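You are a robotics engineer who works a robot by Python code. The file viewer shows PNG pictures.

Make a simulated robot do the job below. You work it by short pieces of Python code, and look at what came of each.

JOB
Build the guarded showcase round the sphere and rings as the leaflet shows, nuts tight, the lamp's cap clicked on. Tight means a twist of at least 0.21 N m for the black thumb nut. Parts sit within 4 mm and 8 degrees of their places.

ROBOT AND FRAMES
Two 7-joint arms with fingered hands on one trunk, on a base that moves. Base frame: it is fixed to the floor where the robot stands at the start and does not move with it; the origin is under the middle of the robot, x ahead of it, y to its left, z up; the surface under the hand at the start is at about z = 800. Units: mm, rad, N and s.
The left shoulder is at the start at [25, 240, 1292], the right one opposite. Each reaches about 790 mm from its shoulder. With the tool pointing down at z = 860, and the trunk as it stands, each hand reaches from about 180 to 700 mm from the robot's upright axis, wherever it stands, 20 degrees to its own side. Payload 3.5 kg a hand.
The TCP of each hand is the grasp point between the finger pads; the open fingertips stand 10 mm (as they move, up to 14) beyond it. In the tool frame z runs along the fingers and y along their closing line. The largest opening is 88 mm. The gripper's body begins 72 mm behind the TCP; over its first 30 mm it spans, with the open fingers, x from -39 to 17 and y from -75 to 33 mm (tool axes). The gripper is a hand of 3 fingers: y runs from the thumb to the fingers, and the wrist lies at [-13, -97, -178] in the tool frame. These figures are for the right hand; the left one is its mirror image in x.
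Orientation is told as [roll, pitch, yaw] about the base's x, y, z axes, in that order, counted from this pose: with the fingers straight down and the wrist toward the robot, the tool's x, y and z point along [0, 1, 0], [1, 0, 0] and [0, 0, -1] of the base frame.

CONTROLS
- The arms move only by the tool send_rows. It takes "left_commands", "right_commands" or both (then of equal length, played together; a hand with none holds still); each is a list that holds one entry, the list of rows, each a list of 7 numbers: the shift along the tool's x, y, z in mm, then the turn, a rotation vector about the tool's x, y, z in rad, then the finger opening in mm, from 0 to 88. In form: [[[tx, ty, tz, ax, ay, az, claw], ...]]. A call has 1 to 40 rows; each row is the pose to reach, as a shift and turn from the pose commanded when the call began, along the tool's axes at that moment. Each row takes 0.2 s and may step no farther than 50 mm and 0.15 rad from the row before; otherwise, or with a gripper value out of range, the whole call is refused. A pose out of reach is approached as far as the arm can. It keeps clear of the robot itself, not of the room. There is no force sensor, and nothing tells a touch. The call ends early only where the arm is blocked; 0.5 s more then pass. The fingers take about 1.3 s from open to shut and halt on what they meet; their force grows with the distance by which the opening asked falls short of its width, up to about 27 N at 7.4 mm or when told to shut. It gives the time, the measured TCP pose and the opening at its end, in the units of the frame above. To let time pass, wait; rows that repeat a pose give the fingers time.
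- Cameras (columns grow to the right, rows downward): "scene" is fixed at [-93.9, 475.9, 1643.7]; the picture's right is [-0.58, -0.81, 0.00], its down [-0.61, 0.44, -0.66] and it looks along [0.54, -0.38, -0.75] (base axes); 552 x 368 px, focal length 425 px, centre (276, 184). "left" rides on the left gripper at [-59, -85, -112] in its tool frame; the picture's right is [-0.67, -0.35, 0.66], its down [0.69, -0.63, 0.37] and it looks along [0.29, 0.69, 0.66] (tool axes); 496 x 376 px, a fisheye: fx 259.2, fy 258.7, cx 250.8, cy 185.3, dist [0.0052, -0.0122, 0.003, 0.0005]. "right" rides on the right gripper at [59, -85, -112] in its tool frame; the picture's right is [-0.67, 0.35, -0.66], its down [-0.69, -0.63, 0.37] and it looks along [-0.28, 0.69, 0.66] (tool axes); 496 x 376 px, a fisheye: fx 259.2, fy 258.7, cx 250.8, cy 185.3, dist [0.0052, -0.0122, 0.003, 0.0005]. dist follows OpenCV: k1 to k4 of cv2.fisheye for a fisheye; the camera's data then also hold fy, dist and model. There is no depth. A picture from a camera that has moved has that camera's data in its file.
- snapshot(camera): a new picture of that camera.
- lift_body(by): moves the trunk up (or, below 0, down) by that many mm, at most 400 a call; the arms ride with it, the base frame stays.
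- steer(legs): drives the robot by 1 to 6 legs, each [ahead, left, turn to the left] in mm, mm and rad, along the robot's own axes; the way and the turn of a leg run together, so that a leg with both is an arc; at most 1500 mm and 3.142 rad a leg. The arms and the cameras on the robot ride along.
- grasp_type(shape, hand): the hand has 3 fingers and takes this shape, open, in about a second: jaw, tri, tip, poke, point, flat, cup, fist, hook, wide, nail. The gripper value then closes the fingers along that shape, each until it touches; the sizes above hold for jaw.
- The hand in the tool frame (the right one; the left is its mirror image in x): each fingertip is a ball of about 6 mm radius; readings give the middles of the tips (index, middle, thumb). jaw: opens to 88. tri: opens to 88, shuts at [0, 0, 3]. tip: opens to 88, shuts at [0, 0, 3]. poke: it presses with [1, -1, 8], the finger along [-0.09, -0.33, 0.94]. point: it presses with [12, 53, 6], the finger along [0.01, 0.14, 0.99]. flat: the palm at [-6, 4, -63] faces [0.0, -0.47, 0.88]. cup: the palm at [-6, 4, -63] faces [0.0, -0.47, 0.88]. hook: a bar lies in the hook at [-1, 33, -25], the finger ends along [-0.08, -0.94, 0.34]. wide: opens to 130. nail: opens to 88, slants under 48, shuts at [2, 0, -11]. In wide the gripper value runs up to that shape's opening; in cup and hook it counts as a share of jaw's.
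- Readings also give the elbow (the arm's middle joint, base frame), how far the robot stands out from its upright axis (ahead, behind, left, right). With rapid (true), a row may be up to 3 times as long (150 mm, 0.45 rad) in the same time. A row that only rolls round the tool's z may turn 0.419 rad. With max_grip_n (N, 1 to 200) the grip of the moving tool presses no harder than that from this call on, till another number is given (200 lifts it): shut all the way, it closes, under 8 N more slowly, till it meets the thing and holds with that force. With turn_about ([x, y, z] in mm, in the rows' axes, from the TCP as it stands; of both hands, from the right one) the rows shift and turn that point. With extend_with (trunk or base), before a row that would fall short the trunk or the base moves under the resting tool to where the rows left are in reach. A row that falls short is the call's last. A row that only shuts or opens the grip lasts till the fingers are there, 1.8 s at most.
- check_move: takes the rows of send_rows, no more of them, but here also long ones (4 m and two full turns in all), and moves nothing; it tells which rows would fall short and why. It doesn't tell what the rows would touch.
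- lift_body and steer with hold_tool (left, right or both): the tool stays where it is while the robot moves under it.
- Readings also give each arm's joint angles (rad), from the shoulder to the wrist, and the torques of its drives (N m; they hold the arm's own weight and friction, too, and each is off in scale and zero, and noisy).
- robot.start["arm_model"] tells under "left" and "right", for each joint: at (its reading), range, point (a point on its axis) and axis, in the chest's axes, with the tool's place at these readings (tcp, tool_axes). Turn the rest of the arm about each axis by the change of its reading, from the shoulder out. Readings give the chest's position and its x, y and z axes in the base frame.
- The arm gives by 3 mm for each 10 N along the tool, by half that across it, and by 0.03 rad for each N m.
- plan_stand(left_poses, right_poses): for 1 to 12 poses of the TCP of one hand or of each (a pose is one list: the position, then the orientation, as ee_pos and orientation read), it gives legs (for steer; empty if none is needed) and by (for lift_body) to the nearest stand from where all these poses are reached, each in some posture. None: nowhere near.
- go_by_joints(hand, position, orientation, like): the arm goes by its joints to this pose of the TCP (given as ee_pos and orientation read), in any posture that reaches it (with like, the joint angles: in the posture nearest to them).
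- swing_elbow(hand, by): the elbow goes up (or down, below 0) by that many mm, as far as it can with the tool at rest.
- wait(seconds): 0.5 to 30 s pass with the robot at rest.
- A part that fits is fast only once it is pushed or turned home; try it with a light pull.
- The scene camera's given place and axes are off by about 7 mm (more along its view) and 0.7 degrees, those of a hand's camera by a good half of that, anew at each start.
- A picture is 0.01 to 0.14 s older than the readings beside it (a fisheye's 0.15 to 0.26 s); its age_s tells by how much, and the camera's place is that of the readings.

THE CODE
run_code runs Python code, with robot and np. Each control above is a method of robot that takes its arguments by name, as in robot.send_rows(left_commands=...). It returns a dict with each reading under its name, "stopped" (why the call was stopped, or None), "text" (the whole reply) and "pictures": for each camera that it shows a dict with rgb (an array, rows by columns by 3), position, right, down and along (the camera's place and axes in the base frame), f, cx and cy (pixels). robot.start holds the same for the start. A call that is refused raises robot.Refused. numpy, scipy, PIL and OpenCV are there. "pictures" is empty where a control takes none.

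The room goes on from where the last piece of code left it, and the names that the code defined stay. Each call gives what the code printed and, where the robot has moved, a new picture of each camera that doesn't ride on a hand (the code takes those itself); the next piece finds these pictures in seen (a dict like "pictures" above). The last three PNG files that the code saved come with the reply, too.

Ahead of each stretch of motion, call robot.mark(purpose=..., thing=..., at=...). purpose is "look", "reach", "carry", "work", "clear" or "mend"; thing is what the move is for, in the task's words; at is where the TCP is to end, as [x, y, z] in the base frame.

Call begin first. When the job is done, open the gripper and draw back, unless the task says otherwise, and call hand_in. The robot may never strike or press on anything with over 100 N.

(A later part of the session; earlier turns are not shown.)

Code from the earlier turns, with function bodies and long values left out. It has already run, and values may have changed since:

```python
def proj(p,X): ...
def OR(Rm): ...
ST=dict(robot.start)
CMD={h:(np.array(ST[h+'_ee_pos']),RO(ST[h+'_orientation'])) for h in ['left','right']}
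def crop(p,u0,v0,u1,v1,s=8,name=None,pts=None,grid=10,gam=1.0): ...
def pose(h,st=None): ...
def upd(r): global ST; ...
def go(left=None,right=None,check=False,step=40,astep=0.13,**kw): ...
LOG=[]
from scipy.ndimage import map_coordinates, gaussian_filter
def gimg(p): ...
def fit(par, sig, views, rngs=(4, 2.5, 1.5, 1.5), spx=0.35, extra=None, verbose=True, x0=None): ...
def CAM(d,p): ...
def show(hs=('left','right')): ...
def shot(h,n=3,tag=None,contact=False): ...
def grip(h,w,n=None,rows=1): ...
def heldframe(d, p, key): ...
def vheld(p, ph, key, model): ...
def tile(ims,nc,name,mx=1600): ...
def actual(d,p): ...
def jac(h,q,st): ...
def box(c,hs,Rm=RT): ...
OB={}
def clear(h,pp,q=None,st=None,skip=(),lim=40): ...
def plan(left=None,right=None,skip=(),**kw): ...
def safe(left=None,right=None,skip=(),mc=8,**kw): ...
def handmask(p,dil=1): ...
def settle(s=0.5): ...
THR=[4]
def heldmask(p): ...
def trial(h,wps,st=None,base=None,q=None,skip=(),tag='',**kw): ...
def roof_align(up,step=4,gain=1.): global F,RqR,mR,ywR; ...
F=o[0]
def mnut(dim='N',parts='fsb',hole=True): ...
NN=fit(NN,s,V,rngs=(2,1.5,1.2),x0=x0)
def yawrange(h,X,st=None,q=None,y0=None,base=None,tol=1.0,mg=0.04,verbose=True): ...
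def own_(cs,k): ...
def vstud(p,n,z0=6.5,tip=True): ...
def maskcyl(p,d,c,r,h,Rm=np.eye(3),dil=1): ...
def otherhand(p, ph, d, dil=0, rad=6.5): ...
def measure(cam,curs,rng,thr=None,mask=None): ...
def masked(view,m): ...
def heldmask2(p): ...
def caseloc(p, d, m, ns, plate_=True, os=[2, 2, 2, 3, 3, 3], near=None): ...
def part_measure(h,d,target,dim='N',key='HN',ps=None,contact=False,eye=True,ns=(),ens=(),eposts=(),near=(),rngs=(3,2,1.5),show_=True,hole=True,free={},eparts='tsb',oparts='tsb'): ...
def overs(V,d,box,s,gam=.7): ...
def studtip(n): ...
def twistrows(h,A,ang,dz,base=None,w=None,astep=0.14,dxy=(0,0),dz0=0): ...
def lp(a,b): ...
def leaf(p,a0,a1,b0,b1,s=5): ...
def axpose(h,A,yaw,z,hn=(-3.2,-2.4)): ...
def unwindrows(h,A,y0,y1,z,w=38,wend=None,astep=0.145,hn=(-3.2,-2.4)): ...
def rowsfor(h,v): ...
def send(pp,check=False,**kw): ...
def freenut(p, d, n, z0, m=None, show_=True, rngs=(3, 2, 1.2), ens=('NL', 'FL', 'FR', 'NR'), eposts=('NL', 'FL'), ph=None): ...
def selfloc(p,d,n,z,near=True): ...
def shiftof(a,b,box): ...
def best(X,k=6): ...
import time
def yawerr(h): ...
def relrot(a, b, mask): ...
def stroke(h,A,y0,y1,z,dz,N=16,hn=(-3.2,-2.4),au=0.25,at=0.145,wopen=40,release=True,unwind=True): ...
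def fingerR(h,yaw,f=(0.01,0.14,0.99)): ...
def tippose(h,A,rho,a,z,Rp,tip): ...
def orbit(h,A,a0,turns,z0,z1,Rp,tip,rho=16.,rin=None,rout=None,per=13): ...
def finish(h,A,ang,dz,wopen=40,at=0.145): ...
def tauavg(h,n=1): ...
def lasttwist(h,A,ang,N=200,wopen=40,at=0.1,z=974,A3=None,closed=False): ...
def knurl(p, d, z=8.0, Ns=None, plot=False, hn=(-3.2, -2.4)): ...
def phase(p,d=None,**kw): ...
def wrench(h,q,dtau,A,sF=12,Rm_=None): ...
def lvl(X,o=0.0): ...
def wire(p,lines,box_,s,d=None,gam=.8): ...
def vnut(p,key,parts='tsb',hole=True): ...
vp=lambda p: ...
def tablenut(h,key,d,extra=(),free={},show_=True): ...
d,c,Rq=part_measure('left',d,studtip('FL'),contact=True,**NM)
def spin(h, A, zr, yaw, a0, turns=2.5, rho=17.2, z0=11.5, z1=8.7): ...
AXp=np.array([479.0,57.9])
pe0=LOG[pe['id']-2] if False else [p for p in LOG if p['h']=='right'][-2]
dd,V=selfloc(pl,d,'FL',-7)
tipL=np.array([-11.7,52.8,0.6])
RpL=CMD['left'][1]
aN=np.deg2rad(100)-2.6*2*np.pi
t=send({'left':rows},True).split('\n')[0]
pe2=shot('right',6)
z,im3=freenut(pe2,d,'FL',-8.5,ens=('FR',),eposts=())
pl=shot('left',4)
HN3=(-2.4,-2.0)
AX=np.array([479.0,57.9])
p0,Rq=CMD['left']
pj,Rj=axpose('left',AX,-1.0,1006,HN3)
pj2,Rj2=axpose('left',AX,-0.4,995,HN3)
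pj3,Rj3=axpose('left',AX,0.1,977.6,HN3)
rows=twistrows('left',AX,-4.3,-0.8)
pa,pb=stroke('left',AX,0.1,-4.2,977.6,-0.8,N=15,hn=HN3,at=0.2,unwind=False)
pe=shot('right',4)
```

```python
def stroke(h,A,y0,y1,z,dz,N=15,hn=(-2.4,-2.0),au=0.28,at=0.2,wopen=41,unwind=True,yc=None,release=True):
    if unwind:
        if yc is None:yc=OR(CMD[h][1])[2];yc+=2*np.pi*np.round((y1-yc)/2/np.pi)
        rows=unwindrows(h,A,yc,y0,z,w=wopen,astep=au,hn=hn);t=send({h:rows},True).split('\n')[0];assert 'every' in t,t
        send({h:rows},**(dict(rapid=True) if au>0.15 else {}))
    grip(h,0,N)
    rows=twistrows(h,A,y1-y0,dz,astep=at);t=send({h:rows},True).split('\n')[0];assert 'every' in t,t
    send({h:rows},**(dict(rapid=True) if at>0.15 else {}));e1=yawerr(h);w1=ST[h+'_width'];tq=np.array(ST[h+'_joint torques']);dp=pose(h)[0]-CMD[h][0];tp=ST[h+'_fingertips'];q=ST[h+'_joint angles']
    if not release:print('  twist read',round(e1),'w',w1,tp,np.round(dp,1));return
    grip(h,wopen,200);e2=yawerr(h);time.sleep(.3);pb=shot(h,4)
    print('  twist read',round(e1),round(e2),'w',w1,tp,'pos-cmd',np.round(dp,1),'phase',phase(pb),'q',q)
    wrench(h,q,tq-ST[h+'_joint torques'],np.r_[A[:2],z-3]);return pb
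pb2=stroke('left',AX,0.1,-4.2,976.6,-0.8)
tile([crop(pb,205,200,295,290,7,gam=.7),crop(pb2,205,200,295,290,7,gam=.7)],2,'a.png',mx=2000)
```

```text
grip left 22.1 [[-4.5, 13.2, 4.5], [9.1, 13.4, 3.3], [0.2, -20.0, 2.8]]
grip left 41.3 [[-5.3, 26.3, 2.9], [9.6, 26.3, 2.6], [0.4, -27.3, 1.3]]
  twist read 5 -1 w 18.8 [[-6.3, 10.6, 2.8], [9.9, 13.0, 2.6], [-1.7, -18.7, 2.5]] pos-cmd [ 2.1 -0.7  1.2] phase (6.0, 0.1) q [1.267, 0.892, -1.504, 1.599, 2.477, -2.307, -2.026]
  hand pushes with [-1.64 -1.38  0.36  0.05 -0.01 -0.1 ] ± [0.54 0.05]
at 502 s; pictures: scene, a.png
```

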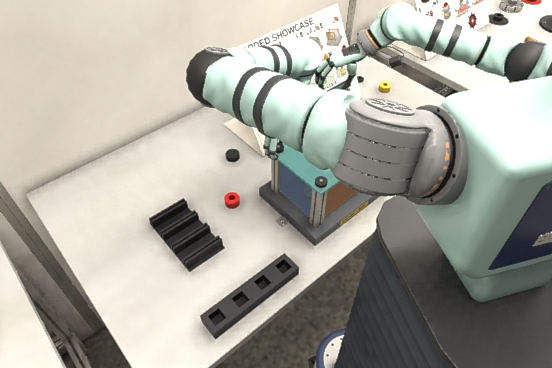

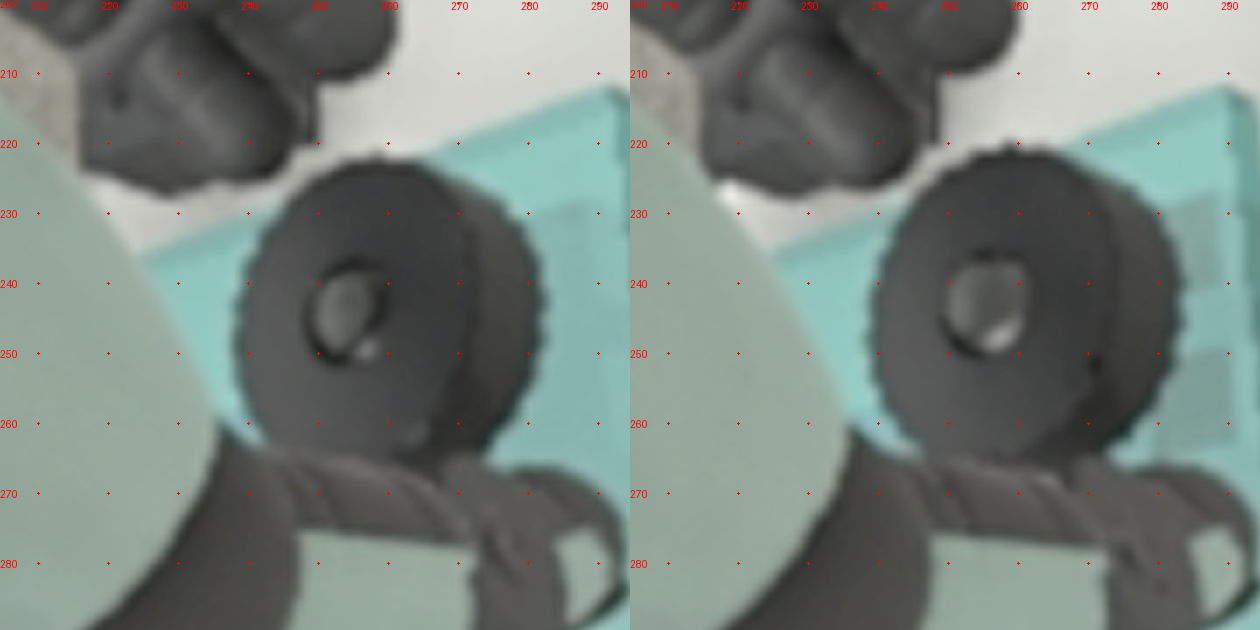

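```python
def nutintool(p,z=6.5):
    f,K=knurl(p,NN,z=z);return K
def finaltwist(h,A,y0,yc,z,N=20,step=0.3,nmax=7,hn=None,wopen=41,need=2):
    hn=hn or ((-2.2,-2.4) if h=='right' else (-0.3,-2.2));sx=1 if h=='right' else -1
    rows=unwindrows(h,A,yc,y0,z,w=wopen,astep=0.25,hn=hn);rows+=[rows[-1]];t=send({h:rows},True).split('\n')[0];assert 'every' in t,t
    send({h:rows},rapid=True);settle();p=shot(h,4);K=nutintool(p);ph0=phase(p);e=CMD[h][1]@np.array([K[0]-hn[0]*sx,K[1]-hn[1],0]);print('nut in tool',np.round(K,1),'phase',ph0,'shift',np.round(e,1))
    if np.linalg.norm(e)>0.9 and np.linalg.norm(e)<4:
        A=np.array(A)+e[:2]*.9;send({h:[(CMD[h][0]+e*.9,CMD[h][1],wopen-5.)]})
    grip(h,0,N);rec=[];hit=0
    for k in range(nmax):
        send({h:twistrows(h,A,-step,0,astep=0.11)});tp=np.array(ST[h+'_fingertips']);dx=(tp[0,0]+tp[1,0])/2-tp[2,0]+2*sx;rec.append((ST[h+'_joint angles'],ST[h+'_joint torques']))
        print(k,'yawerr',round(yawerr(h)),'drag',round(dx,1),'w',ST[h+'_width'],tp.tolist(),np.round(pose(h)[0]-CMD[h][0],1))
        hit=hit+1 if dx>2.3 else 0
        if tp[2][2]<0 or ST[h+'_width']<13 or hit>=need:break
    grip(h,wopen,200);t0=tauavg(h,2);pb=shot(h,4);print('phase',phase(pb),'yawerr',round(yawerr(h)),'hand turned',round(np.degrees(-step*(k+1)),1))
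    wrench(h,rec[-1][0],np.array(rec[-1][1])-t0,np.r_[A[:2],z-3]);return p,pb,A,y0-step*(k+1)
print(nutintool(pb),nutintool(pb2))
pg,pb3,AX2,yc=finaltwist('left',AX+[0.8,0],-1.7,-4.2,974.6)
tile([crop(pg,205,200,295,290,7,gam=.7),crop(pb3,205,200,295,290,7,gam=.7)],2,'a.png',mx=2000)
```

```text
[ 4.   -1.73  8.57] [ 2.78 -1.83  8.04]
nut in tool [ 0.6 -1.3  8. ] phase (6.1, 0.1) shift [ 0.2 -1.   0. ]
grip left 19.3 [[-5.6, 12.6, 2.7], [9.4, 11.5, 2.7], [-0.2, -20.8, 2.3]]
0 yawerr 5 drag 3.9 w 15.0 [[-3.6, 11.9, 2.2], [8.8, 8.9, 2.9], [-3.3, -20.2, 2.0]] [ 0.9 -0.2  1.7]
1 yawerr 9 drag 2.4 w 10.8 [[-2.1, 8.7, 3.7], [10.0, 7.0, 3.4], [-0.5, -17.7, 2.6]] [-1.8  1.8  1.5]
grip left 41.9 [[-4.2, 26.1, 4.0], [8.6, 26.5, 3.2], [0.0, -26.8, 3.2]]
phase (6.1, 0.1) yawerr 4 hand turned -34.4
  hand pushes with [ 4.23 -1.88  0.22 -0.01 -0.   -0.03] ± [0.51 0.05]
at 513 s; pictures: scene, a.png
```

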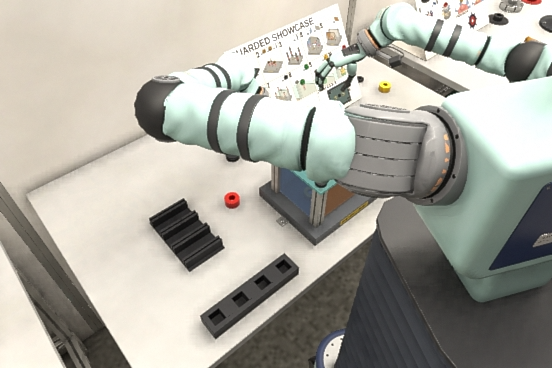

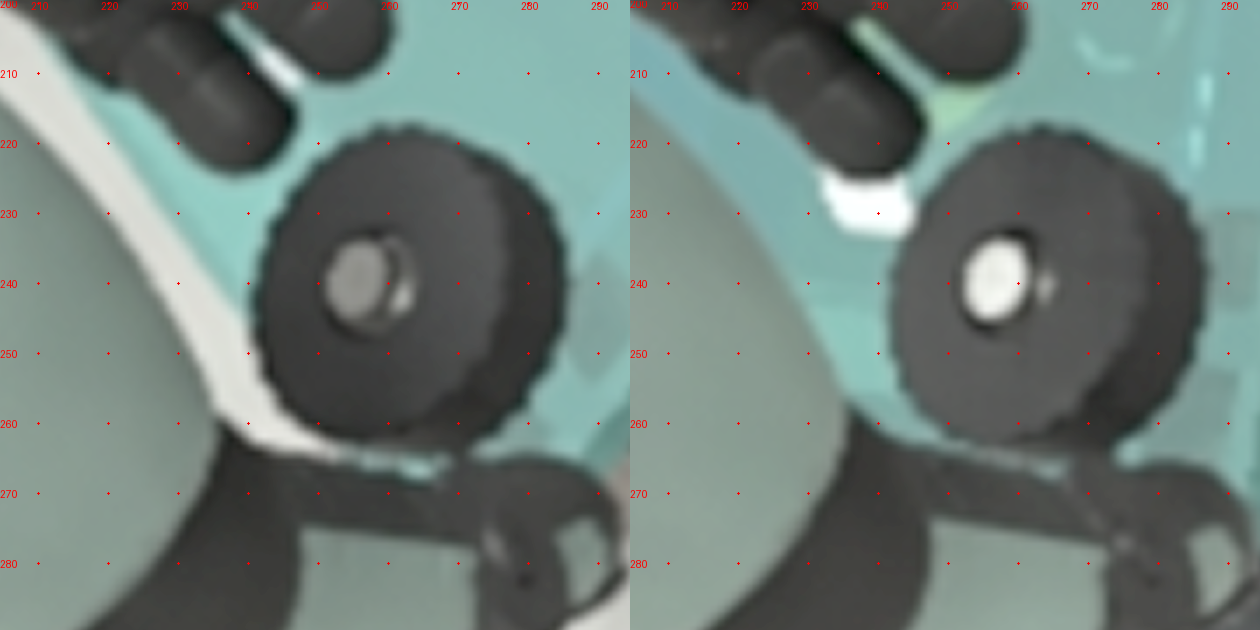

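```python
for i in (284,293,296,298,300,302):
    p=LOG[i]
    if p['h']=='right' and p['st']['right_width']>30:
        K=nutintool(p);print(i,np.round(K,1),'tcp z',round(p['P'][2],1),'wheel bottom',round(p['P'][2]-K[2],1))
for p in (pb,pb2,pg,pb3):
    K=nutintool(p);dd,V=selfloc(p,d,'FL',-9);P_,Rm=actual(dd,p);print(p['id'],np.round(K,1),'tcp z',round(p['P'][2],1),round(P_[2],1),'nut',np.round(P_+Rm@K,1))
print(ST['left_joint angles']);p,Rm,pts,J=jac('left',np.array(ST['left_joint angles']),ST);print(np.round(J[3:],2));print(np.round(J[:3]))
```

```text
284 [-2.1 -2.8  8.2] tcp z 977.7 wheel bottom 969.6
293 [-3.  -2.8  8.3] tcp z 977.3 wheel bottom 969.0
296 [-2.6 -2.9  6.8] tcp z 976.6 wheel bottom 969.8
298 [-2.7 -2.3  7.6] tcp z 976.5 wheel bottom 968.9
300 [-2.6 -1.4  7.4] tcp z 975.7 wheel bottom 968.3
pos-cmd [-0.75  0.4  -1.19] rot-cmd [-6.9  4.5  8.1] tau [20.09, 3.46, 5.1, -0.3, 0.23, -0.14, -0.23] q [1.25, 0.888, -1.471, 1.604, 2.496, -2.353, -1.986]
319 [ 4.  -1.7  8.6] tcp z 977.6 975.6 nut [476.7  57.7 967.1]
pos-cmd [ 0.34  0.31 -0.69] rot-cmd [-5.1  1.   1.5] tau [19.71, 3.56, 5.11, -0.24, 0.2, -0.13, -0.2] q [1.267, 0.89, -1.503, 1.599, 2.478, -2.311, -2.025]
321 [ 2.8 -1.8  8. ] tcp z 976.1 975.1 nut [478.9  58.1 967.1]
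pos-cmd [ 0.63  1.39 -1.21] rot-cmd [-7.9  3.7 -4.4] tau [13.97, 4.81, 4.75, -0.25, 0.23, 0.03, -0.28] q [1.066, 1.379, -1.468, 1.857, 2.271, -0.731, -0.855]
322 [ 0.6 -1.3  8. ] tcp z 975.3 973.4 nut [480.6  58.3 965.4]
pos-cmd [0.28 2.46 0.13] rot-cmd [-10.7  11.4  10.9] tau [15.8, 4.89, 4.75, -0.33, 0.18, -0.01, -0.28] q [1.084, 1.222, -1.395, 1.627, 2.571, -1.285, -1.26]
323 [ 0.1 -2.2  7.8] tcp z 975.2 974.7 nut [480.   59.6 966.9]
[1.084, 1.222, -1.395, 1.627, 2.571, -1.285, -1.26]
[[-0.34  0.37 -0.79 -0.28 -0.5  -0.43  0.4 ]
 [-0.89 -0.41 -0.61  0.29  0.77 -0.09  0.45]
 [-0.29  0.83  0.05 -0.92  0.39  0.9   0.8 ]]
[[ 261.  220.  199. -330. -111.   74.  -29.]
 [-217.  406. -235. -166. -118. -143.   12.]
 [ 362.  103.  295.   49.   90.   21.    8.]]
at 513 s; pictures: none, as the robot has not moved
```

```python
def measured_twist(h,A,ang,N,wopen=41,z=973,at=0.12,w=0):
    grip(h,w,N);sx=1 if h=='right' else -1
    send({h:twistrows(h,A,ang,0,astep=at)});q=ST[h+'_joint angles'];ts=[];ye=[]
    for k in range(3):
        if k:settle()
        tp=np.array(ST[h+'_fingertips']);ts.append(ST[h+'_joint torques']);ye.append(yawerr(h))
        print('  drag',round((tp[0,0]+tp[1,0])/2-tp[2,0]+2*sx,1),'w',ST[h+'_width'],tp.tolist(),np.round(pose(h)[0]-CMD[h][0],1),'yaw',round(ye[-1]),ts[-1])
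        if k==1:pa=shot(h,3,contact=True)
    grip(h,wopen,200);t0=tauavg(h,3);pb=shot(h,4);handmask(pa);handmask(pb)
    print('  open: yaw',round(yawerr(h)),np.round(pose(h)[0]-CMD[h][0],1),np.round(t0,2),'spring',np.round(relrot(pa,pb,pa['mask']|pb['mask']),1),'phase',phase(pb))
    for t in ts:wrench(h,q,np.array(t)-t0,np.r_[A[:2],z])
    return pa,pb
AX=np.array([479.3,57.6])
rows=unwindrows('left',AX,yc,-1.5,976.2,w=38,astep=0.14,hn=(-1.0,-2.2));rows=rows[:-1]+[axpose('left',AX,-1.5,976.2,(-1.0,-2.2))+(36.,)]
send({'left':rows})
pa,pb4=measured_twist('left',AX,-0.66,17)
tile([crop(pa,205,200,295,290,7,gam=.7),crop(pb4,205,200,295,290,7,gam=.7)],2,'a.png',mx=2000)
```

```text
grip left 21.9 [[-4.8, 16.2, 4.4], [8.4, 12.9, 3.9], [-0.5, -22.5, 3.4]]
  drag 4.2 w 17.1 [[-4.0, 13.3, 2.8], [8.9, 11.7, 2.4], [-3.7, -19.1, 3.2]] [ 0.3 -1.2  1. ] yaw 5 [14.4, 5.2, 4.52, 0.43, 0.34, -0.53, -0.3]
  drag 3.1 w 17.6 [[-4.0, 13.3, 2.8], [8.9, 11.7, 2.4], [-2.6, -18.6, 3.3]] [ 0.3 -1.   0.9] yaw 7 [14.3, 5.72, 4.44, 0.32, 0.23, -0.38, -0.3]
  drag 3.7 w 17.4 [[-4.0, 13.3, 2.8], [10.0, 12.6, 2.8], [-2.7, -18.5, 2.4]] [ 0.2 -0.8  1.1] yaw 9 [16.24, 5.9, 5.26, -0.11, 0.19, -0.21, -0.37]
grip left 40.3 [[-5.9, 25.5, 4.0], [8.5, 26.7, 3.9], [-1.5, -27.5, 3.0]]
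  open: yaw 1 [ 0.1 -0.1  0.7] [16.37  5.05  5.56 -0.07  0.46  0.09 -0.22] spring [ 1.   0.1 -2.9  0.2  0.3  0.3] phase (1.4, 0.11)
  hand pushes with [-2.1   1.84 -1.32 -0.04  0.   -0.2 ] ± [0.48 0.05]
  hand pushes with [-1.3   1.71 -2.02 -0.05  0.01 -0.14] ± [0.48 0.05]
  hand pushes with [ 0.36  1.43  0.13 -0.01  0.01 -0.19] ± [0.48 0.05]
at 521 s; pictures: scene, a.png
```

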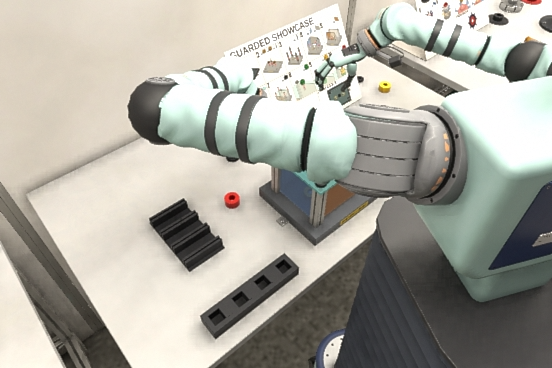

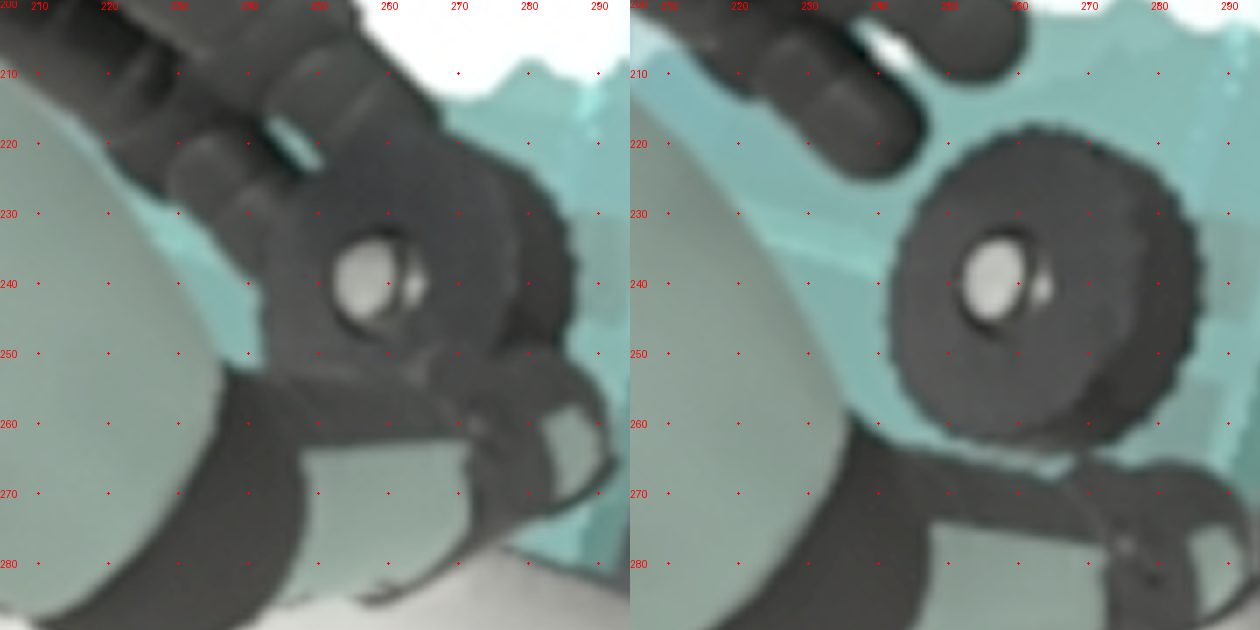

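```python
def gstate(h,tag=''):
    sx=1 if h=='right' else -1;settle();p=shot(h,5,contact=True);tp=np.array(ST[h+'_fingertips'])
    print(tag,'yaw',round(OR(CMD[h][1])[2],2),'drag',round((tp[0,0]+tp[1,0])/2-tp[2,0]+2*sx,1),'w',ST[h+'_width'],'thumb',tp[2],np.round(pose(h)[0]-CMD[h][0],1),'yawerr',round(yawerr(h)),'phase',phase(p),ST[h+'_joint torques']);return p
print('gripped picture before:',phase(pa),'open',phase(pb4))
rows=unwindrows('left',AX,-2.16,-0.9,976.0,w=38,astep=0.2,hn=(-1.0,-2.2));rows=rows[:-1]+[axpose('left',AX,-0.9,976.0,(-1.0,-2.2))+(36.,)]
send({'left':rows},rapid=True);grip('left',0,17)
send({'left':twistrows('left',AX,-0.79,0,astep=0.13)});g1=gstate('left')
send({'left':twistrows('left',AX,-0.655,0,astep=0.13)});g2=gstate('left')
tile([crop(g1,205,200,295,290,7,gam=.7),crop(g2,205,200,295,290,7,gam=.7)],2,'a.png',mx=2000)
```

```text
Traceback (most recent call last):
  File "code266", line 4, in <module>
    print('gripped picture before:',phase(pa),'open',phase(pb4))
                                    ~~~~~^^^^
  File "code240", line 2, in phase
    f,K=knurl(p,d or NN,**kw);a=f(24);return round(float(np.degrees(np.angle(a)/24)),1),round(float(abs(a)),2)
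        ~~~~~^^^^^^^^^^^^^^^^
  File "code239", line 12, in knurl
    o=np.vstack(out);f=lambda N:2*np.mean(o[:,1]*np.exp(1j*N*o[:,0]))
ValueError: need at least one array to concatenate
at 521 s; pictures: none, as the robot has not moved
```

```python
def gphase(p,z=6.5,hn=None,ret=False):
    h=p['h'];sx=1 if h=='right' else -1;d=dict(NN);d['o%d'%p['id']]=np.zeros(6);heldmask(p);d['K']=np.array([-2.*sx,-2.2,z]);d['K_a']=np.zeros(2);THR[0]=4
    d=fit(d,dict(K=[3,3,1.5]),[vheld(p,p,'K',mnut(parts='tsb',hole=False))],rngs=(5,3,2,1.5),verbose=False)
    c,Rq=heldframe(d,p,'K');cam=CAM(d,p);e=Rq.T@(cam['position']-c);az=np.arctan2(e[1],e[0]);I3=gimg(cam);G=I3[1];out=[]
    t=np.arange(az-1.45,az+1.45,0.02);rr=np.arange(-1.6,1.61,.1)+d['N_r'];X=c+np.stack([rr[None]*np.cos(t)[:,None],rr[None]*np.sin(t)[:,None],0*rr[None]*t[:,None]],-1)@Rq.T
    uv=proj(cam,X);I=map_coordinates(G,[uv[...,1],uv[...,0]],order=1);lo=I[:,:4].mean(1);hi=I[:,-4:].mean(1);ok=(hi-lo>45)
    ok=ok&np.roll(ok,3)&np.roll(ok,-3)
    r=(hi[:,None]-I).sum(1)*.1/np.maximum(hi-lo,1);wa=t+np.arctan2(Rq[1,0],Rq[0,0])
    if ok.sum()<20:return None,int(ok.sum())
    tt=t[ok]-t[ok].mean();A_=np.c_[np.cos(24*wa[ok]),np.sin(24*wa[ok]),np.vander(tt,4)];x=np.linalg.lstsq(A_,r[ok],rcond=None)[0]
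    return round(float(np.degrees(np.arctan2(x[1],x[0]))/24),1),round(float(np.hypot(x[0],x[1])),2),int(ok.sum())
for p in LOG[274:]:
    if 'st' in p and p['st'][p['h']+'_shape']=='jaw' and abs(p['cmd'][0][2]-977)<5:
        try:ph_=phase(p) if p['st'][p['h']+'_width']>30 else ''
        except Exception as e:ph_='x'
        print(p['id'],p['h'],p['st']['t'],'w',p['st'][p['h']+'_width'],'yaw',round(np.degrees(OR(p['cmd'][1])[2]),1),gphase(p),ph_)
```

```text
274 right 345.4 w 38.3 yaw -12.6 (-1.7, 0.11, 90) (-2.1, 0.12)
276 right 353.7 w 38.3 yaw -119.4 (-2.3, 0.11, 88) (-1.9, 0.14)
277 right 361.6 w 18.4 yaw 5.7 (-6.0, 0.13, 69) 
279 right 363.4 w 36.9 yaw 5.7 (-5.9, 0.13, 90) (-6.1, 0.14)
280 right 376.2 w 17.6 yaw 5.7 (-0.4, 0.13, 68) 
281 right 377.5 w 39.0 yaw 5.7 (-0.5, 0.11, 92) (-1.4, 0.12)
283 right 387.3 w 19.7 yaw 5.7 (2.5, 0.12, 69) 
284 right 388.7 w 38.1 yaw 5.7 (2.6, 0.12, 93) (2.6, 0.14)
293 right 409.2 w 52.6 yaw 166.2 (-2.3, 0.12, 95) (-3.4, 0.13)
294 right 414.1 w 17.2 yaw 85.9 (-3.3, 0.13, 68) 
295 right 416.8 w 17.4 yaw 5.7 (5.0, 0.13, 74) 
296 right 418.2 w 39.6 yaw 5.7 (4.8, 0.15, 95) (5.0, 0.13)
298 right 420.1 w 40.0 yaw 74.5 (6.3, 0.14, 92) (5.5, 0.14)
299 right 423.9 w 4.0 yaw 28.6 (None, 4) 
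300 right 426.1 w 40.0 yaw 28.6 (6.7, 0.15, 96) (6.7, 0.14)
302 right 431.4 w 15.2 yaw 28.6 (4.6, 0.13, 79) 
303 right 434.0 w 40.1 yaw 28.6 (5.9, 0.16, 97) (5.5, 0.15)
313 left 458.2 w 40.8 yaw -126.0 (None, 0) (-2.3, 0.1)
318 left 488.5 w 19.1 yaw 119.4 (None, 16) 
319 left 489.8 w 40.9 yaw 119.4 (3.5, 0.09, 100) (3.8, 0.11)
321 left 501.9 w 41.3 yaw 119.4 (6.1, 0.12, 103) (6.0, 0.1)
322 left 505.0 w 41.4 yaw -97.4 (5.4, 0.1, 114) (6.1, 0.1)
323 left 512.6 w 41.7 yaw -131.8 (5.3, 0.1, 110) (6.1, 0.1)
324 left 518.0 w 17.6 yaw -123.8 (1.0, 0.09, 76) 
325 left 521.0 w 40.3 yaw -123.8 (1.4, 0.12, 110) (1.4, 0.11)
at 521 s; pictures: none, as the robot has not moved
```

```python
def gstate(h,tag=''):
    sx=1 if h=='right' else -1;settle();p=shot(h,5,contact=True);tp=np.array(ST[h+'_fingertips'])
    print(tag,'yaw',round(np.degrees(OR(CMD[h][1])[2]),1),'drag',round((tp[0,0]+tp[1,0])/2-tp[2,0]+2*sx,1),'w',ST[h+'_width'],'thumb',tp[2],np.round(pose(h)[0]-CMD[h][0],1),'yawerr',round(yawerr(h)),'phase',gphase(p),ST[h+'_joint torques']);return p
rows=unwindrows('left',AX,-2.16,-1.0,976.0,w=38,astep=0.2,hn=(-1.0,-2.2));rows=rows[:-1]+[axpose('left',AX,-1.0,976.0,(-1.0,-2.2))+(36.,)]
send({'left':rows},rapid=True);grip('left',0,17)
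send({'left':twistrows('left',AX,-0.70,0,astep=0.13)});g1=gstate('left')
send({'left':twistrows('left',AX,-0.393,0,astep=0.13)});g2=gstate('left')
tile([crop(g1,205,200,295,290,7,gam=.7),crop(g2,205,200,295,290,7,gam=.7)],2,'a.png',mx=2000)
```

```text
grip left 21.9 [[-5.3, 12.4, 2.2], [10.3, 12.9, 3.4], [0.0, -21.4, 2.5]]
 yaw -97.4 drag 5.2 w 14.7 thumb [ -3.6 -16.8   2.4] [-0.4  0.2 -0.2] yawerr 9 phase (-4.6, 0.08, 70) [13.64, 5.54, 4.8, -0.73, 0.11, -0.16, -0.51]
 yaw -119.9 drag 4.8 w 12.7 thumb [ -3.9 -17.7   3.2] [-2.   0.9  0.7] yawerr 8 phase (5.7, 0.12, 61) [16.82, 5.83, 5.69, -2.16, -0.27, 0.07, -0.63]
at 529 s; pictures: scene, a.png
```

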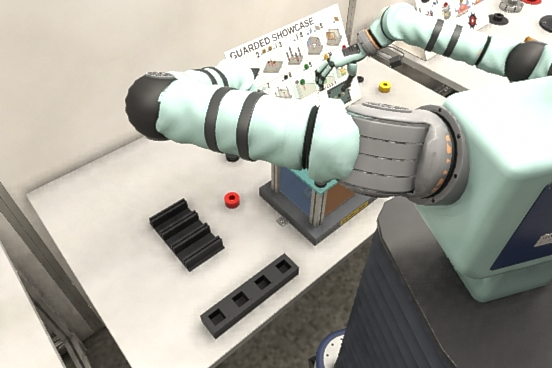

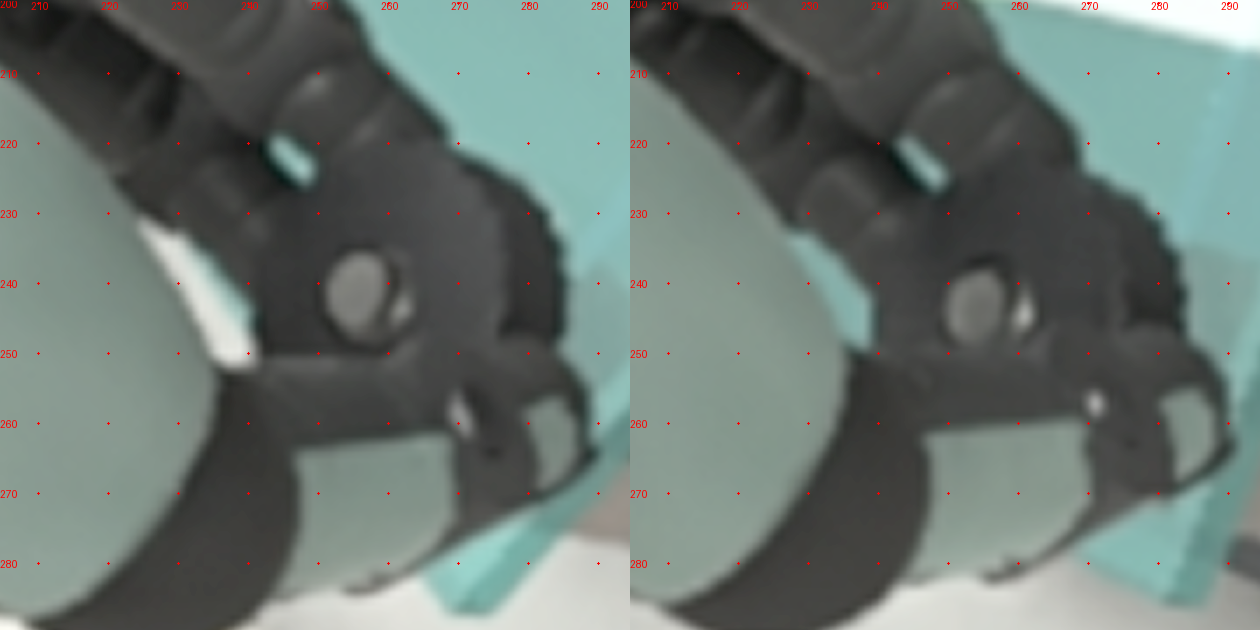

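```python
q=ST['left_joint angles'];ts=[ST['left_joint torques']];settle();ts.append(ST['left_joint torques']);print(ST['left_fingertips'],ST['left_width'])
grip('left',41,200);t0=tauavg('left',3);pb=shot('left',4);handmask(g2);handmask(pb)
print('  open: yaw',round(yawerr('left')),np.round(pose('left')[0]-CMD['left'][0],1),np.round(t0,2),'spring',np.round(relrot(g2,pb,g2['mask']|pb['mask']),1),'phase',phase(pb),gphase(pb))
for t in ts:wrench('left',q,np.array(t)-t0,np.r_[AX,973])
pe=shot('right',6);z,im=freenut(pe,d,'FL',-9.5,ens=('FR',),eposts=(),ph=pb)
tile([crop(pb4,205,200,295,290,7,gam=.7),crop(pb,205,200,295,290,7,gam=.7),im],3,'a.png',mx=2000)
```

```text
[[-5.0, 10.5, 2.6], [10.1, 10.2, 4.3], [-3.9, -17.7, 3.2]] 13.3
grip left 41.7 [[-4.9, 27.1, 3.0], [8.9, 26.9, 3.0], [0.1, -27.1, 1.4]]
  open: yaw -2 [ 0.4  1.8 -0.3] [15.91  4.87  5.28 -0.35  0.38  0.08 -0.19] spring [ 0.4 -0.7 -6.5  2.1  0.5 -0.3] phase (6.0, 0.09) (5.9, 0.09, 106)
  hand pushes with [ 4.54  0.97 -0.52 -0.08 -0.   -0.36] ± [0.47 0.05]
  hand pushes with [ 3.74  1.34 -0.44 -0.07 -0.01 -0.34] ± [0.47 0.05]
free nut bottom - tip [  0.34  -0.06 -10.04]
at 532 s; pictures: scene, a.png
```

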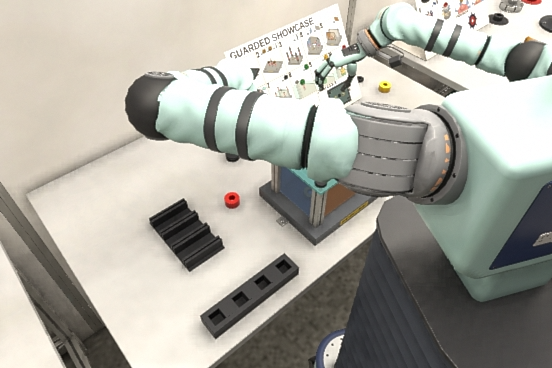

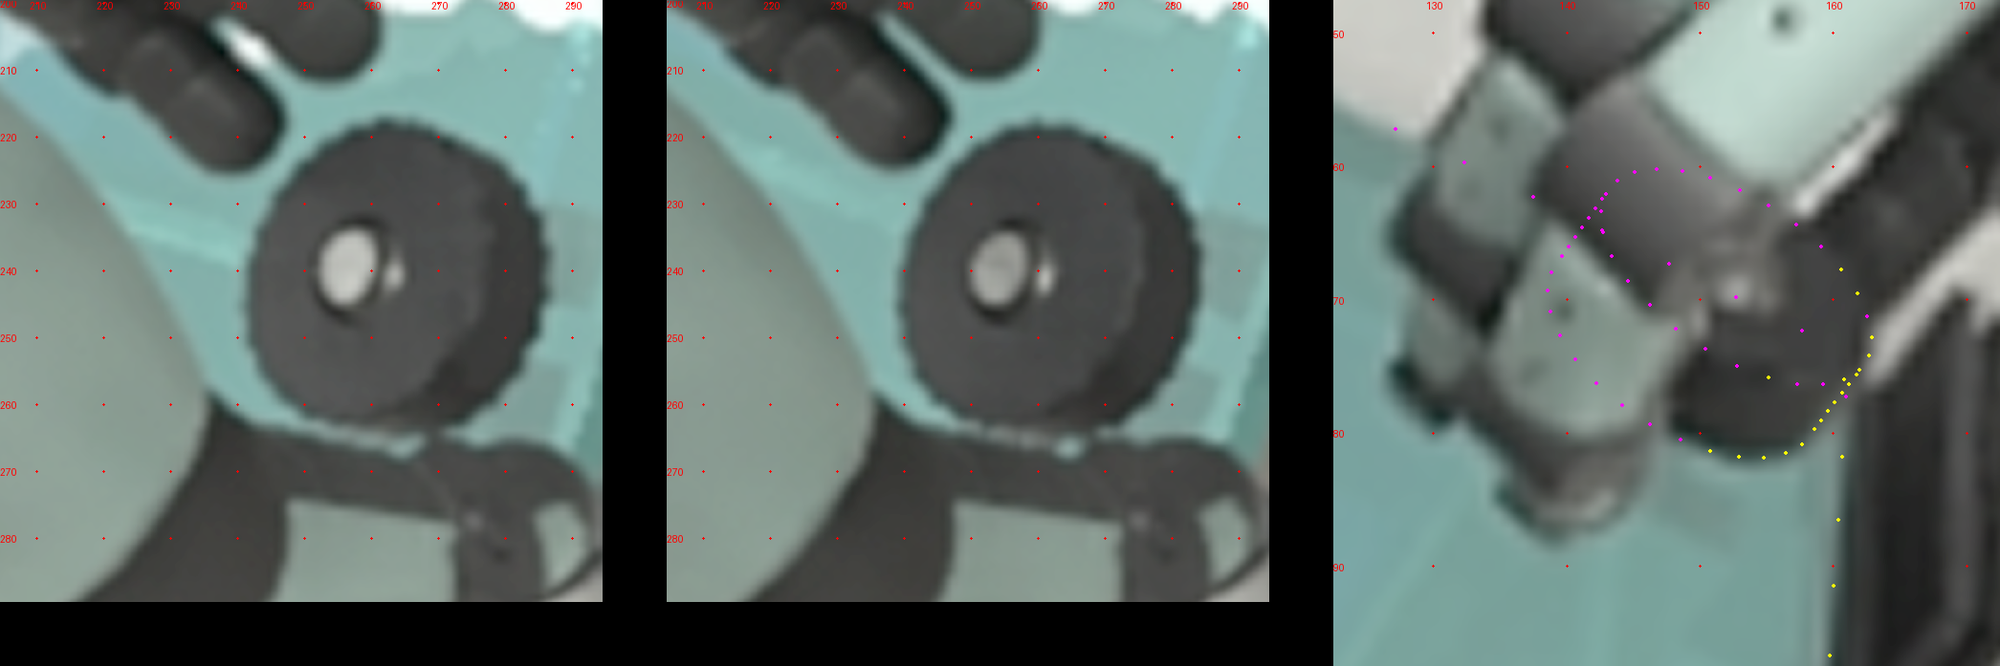

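```python
OB['nutFL']=box(F['TFL']+[0,0,14],[14,14,7]);HN4=(-1.0,-2.2);AXn=np.array([340.0,44.6])
p0,Rq=CMD['left'];pa_,Ra_=axpose('left',AXn,-2.3,1000,HN4);pb_,Rb_=axpose('left',AXn,-2.3,975.5,HN4)
wps=[(p0+[0,0,24],Rq,44,20),((p0+pa_)/2+[0,0,18],-2.2,44),(pa_,Ra_,44),(pb_,Rb_,42,12)]
ok,m=plan(left=wps);qe,_=trial('left',wps+[(pb_,-3.6,0)])
assert ok and m>8
robot.mark(purpose='reach',thing='black thumb nut',at=list(map(float,pb_)))
go(left=wps);settle();pg=shot('left',4);K=nutintool(pg);print('nut in tool',K,phase(pg),gphase(pg))
crop(pg,205,200,295,290,7,name='a.png',gam=.7)
```

```text
8 rows: every row is in reach
  left elbow z min 1288 end [ 364.17  354.7  1291.67] q [ 1.1   1.36 -1.56  2.19  2.17 -0.87 -1.02] | clear {'postNL': (36, 'thumbroot', 7), 'nutNL': (36, 'thumbroot', 7)}
 18 rows; max err 0.4 at 3 sw 314 428 margins [1.67 1.16 0.93 0.3  0.33 1.14 1.44] maxstep 0.15
  left elbow z min 1276 end [ 419.89  248.98 1276.25] q [ 1.29  0.98 -1.63  2.    2.46 -1.72 -1.57] | clear {'postNL': (36, 'thumbroot', 7), 'nutNL': (36, 'thumbroot', 7), 'stem': (39, 'flange', 17)}
t 534.3
left cmd [337.79  43.63 975.5 ] [ 0.   0.  -2.3] read-cmd [-1.09  0.47 -0.7 ] [-2.  2. -3.] fk-cmd [-1.9   1.01  0.86] w 42.2 
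   elb [363.1, 353.4, 1296.3] q [1.114, 1.36, -1.587, 2.189, 2.176, -0.859, -1.031] tau [12.16, 4.34, 3.86, 1.07, 0.28, -0.03, -0.22]
nut in tool [ 1.26 -1.71  7.75] (6.5, 0.08) (5.6, 0.09, 107)
at 535 s; pictures: scene, a.png
```

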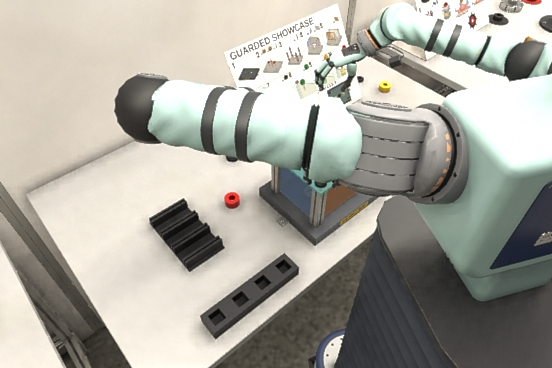

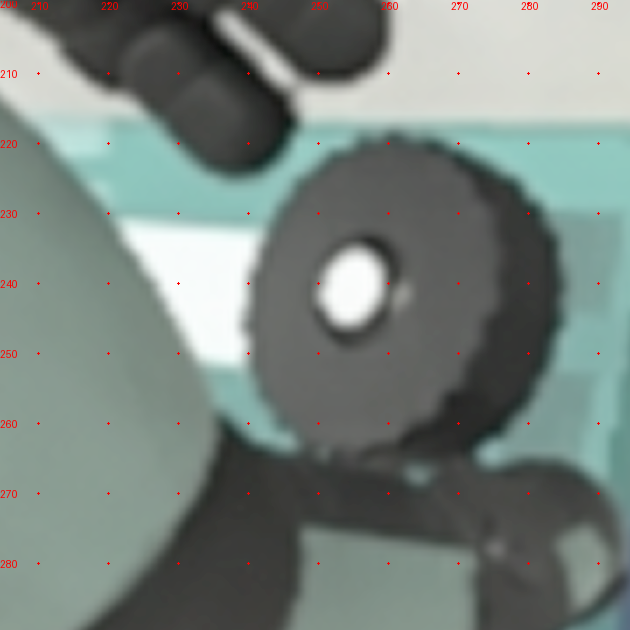

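```python
def endmeasure(h,A,g,z=973,wopen=41):
    q=ST[h+'_joint angles'];ts=[ST[h+'_joint torques']];settle();ts.append(ST[h+'_joint torques']);y1=yawerr(h);p1=pose(h)[0]-CMD[h][0]
    grip(h,wopen,200);t0=tauavg(h,2);pb=shot(h,4);handmask(g);handmask(pb)
    print('  yaw',round(y1),'->',round(yawerr(h)),np.round(p1,1),'->',np.round(pose(h)[0]-CMD[h][0],1),'spring',np.round(relrot(g,pb,g['mask']|pb['mask']),1),'phase',phase(pb),gphase(pb))
    for t in ts:wrench(h,q,np.array(t)-t0,np.r_[A[:2],z])
    return pb
robot.mark(purpose='work',thing='black thumb nut',at=list(map(float,pb_)))
grip('left',0,17)
send({'left':twistrows('left',AXn,-0.70,0.4,astep=0.13)});g1=gstate('left')
if ST['left_width']>11:
    send({'left':twistrows('left',AXn,-0.393,0,astep=0.13)});g2=gstate('left')
else:g2=g1
pb=endmeasure('left',AXn,g2)
tile([crop(p,205,200,295,290,7,gam=.7) for p in(g1,g2,pb)],3,'a.png',mx=2000)
```

```text
grip left 32.2 [[-4.8, 20.2, 2.7], [8.8, 21.7, 3.1], [0.5, -22.2, 1.8]]
 yaw -171.9 drag 11.0 w 5.9 thumb [-10.1   5.7  -4.1] [-2.6  4.9  0.2] yawerr -7 phase (None, 13) [21.24, 3.37, 9.37, -3.57, -0.77, 1.65, -0.64]
grip left 50.9 [[-5.4, 26.0, 4.1], [9.2, 27.5, 3.5], [-6.8, -18.8, 2.9]]
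Traceback (most recent call last):
  File "code271", line 13, in <module>
    pb=endmeasure('left',AXn,g2)
  File "code271", line 4, in endmeasure
    print('  yaw',round(y1),'->',round(yawerr(h)),np.round(p1,1),'->',np.round(pose(h)[0]-CMD[h][0],1),'spring',np.round(relrot(g,pb,g['mask']|pb['mask']),1),'phase',phase(pb),gphase(pb))
                                                                                                                                                                      ~~~~~^^^^
  File "code240", line 2, in phase
    f,K=knurl(p,d or NN,**kw);a=f(24);return round(float(np.degrees(np.angle(a)/24)),1),round(float(abs(a)),2)
        ~~~~~^^^^^^^^^^^^^^^^
  File "code239", line 12, in knurl
    o=np.vstack(out);f=lambda N:2*np.mean(o[:,1]*np.exp(1j*N*o[:,0]))
ValueError: need at least one array to concatenate
at 542 s; pictures: scene
```

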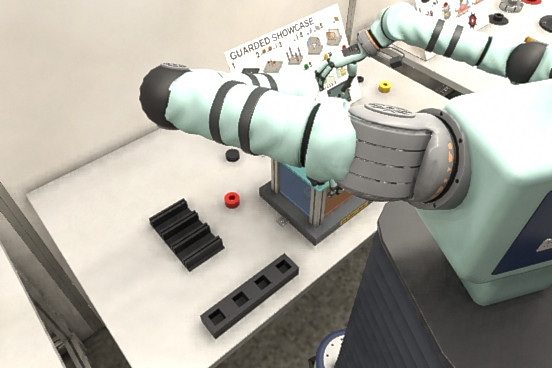

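```python
pl=shot('left',4);pr=shot('right',4);show(['left']);print(ST['left_fingertips'],ST['left_width'])
uv=proj(CAM(NN,pr),F['TNL']+[0,0,18])
tile([crop(g1,190,180,320,310,5,gam=.7),crop(pl,190,180,320,310,5,gam=.7),crop(pr,0,0,130,100,5,gam=.7)],3,'a.png',mx=2000)
```

```text
t 542.5
left cmd [337.68  45.28 975.9 ] [ 0.  0. -3.] read-cmd [-11.08   7.82   3.2 ] [ 2. -1.  8.] fk-cmd [-12.35   8.89   4.13] w 44.5 
   elb [394.6, 305.1, 1282.5] q [1.19, 1.176, -1.574, 2.066, 2.403, -1.375, -1.354] tau [25.06, 2.3, 12.42, -7.72, -2.29, 2.52, -1.62]
[[-5.4, 26.0, 4.1], [9.2, 27.5, 3.5], [-6.0, -16.1, 1.2]] 44.5
at 542 s; pictures: a.png
```

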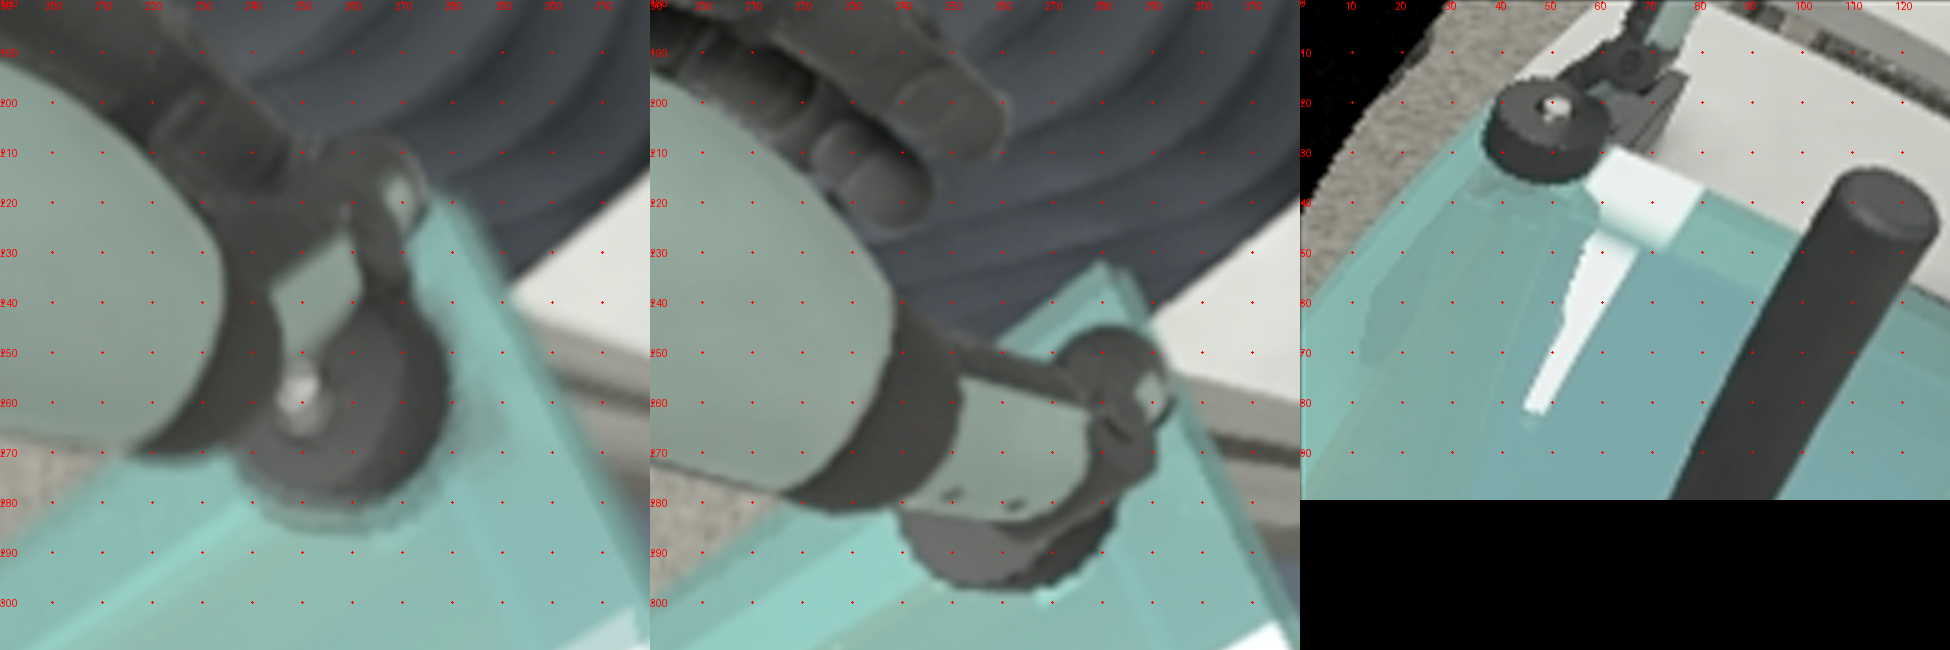

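```python
p0,Rq=CMD['left']
print('load now:');wrench('left',ST['left_joint angles'],np.array(ST['left_joint torques'])-[14.5,4.5,4.6,0.3,0.35,-0.05,-0.22],np.r_[AXn,973],sF=40)
robot.mark(purpose='mend',thing='black thumb nut',at=list(map(float,p0+Rq@[-25,10,-2])))
send({'left':[(p0+Rq@[-11,11,-1.5],Rq,41.),(p0+Rq@[-20,12,-2],Rq,41.),(p0+Rq@[-25,10,-2],Rq,41.)]});settle()
show(['left']);print(ST['left_fingertips'],ST['left_width'])
pl=shot('left',4);pr=shot('right',5)
tile([crop(pl,0,0,496,376,2,grid=0),crop(pr,0,0,496,376,2,grid=0)],2,'a.png',mx=1984)
```

```text
load now:
  hand pushes with [ 21.66 -21.34  -2.74  -0.27  -0.01  -0.35] ± [0.59 0.05]
t 544.1
left cmd [324.25  68.62 977.9 ] [ 0.  0. -3.] read-cmd [-0.95  0.68  0.2 ] [-2.  3. -2.] fk-cmd [-2.82  0.44  1.72] w 41.2 
   elb [387.4, 320.7, 1289.7] q [1.194, 1.248, -1.607, 2.131, 2.388, -1.349, -1.396] tau [15.14, 3.31, 4.47, 0.75, 0.5, -0.03, -0.21]
[[-5.4, 26.0, 4.1], [9.2, 27.5, 3.5], [0.1, -27.6, 3.1]] 41.2
at 544 s; pictures: scene, a.png
```

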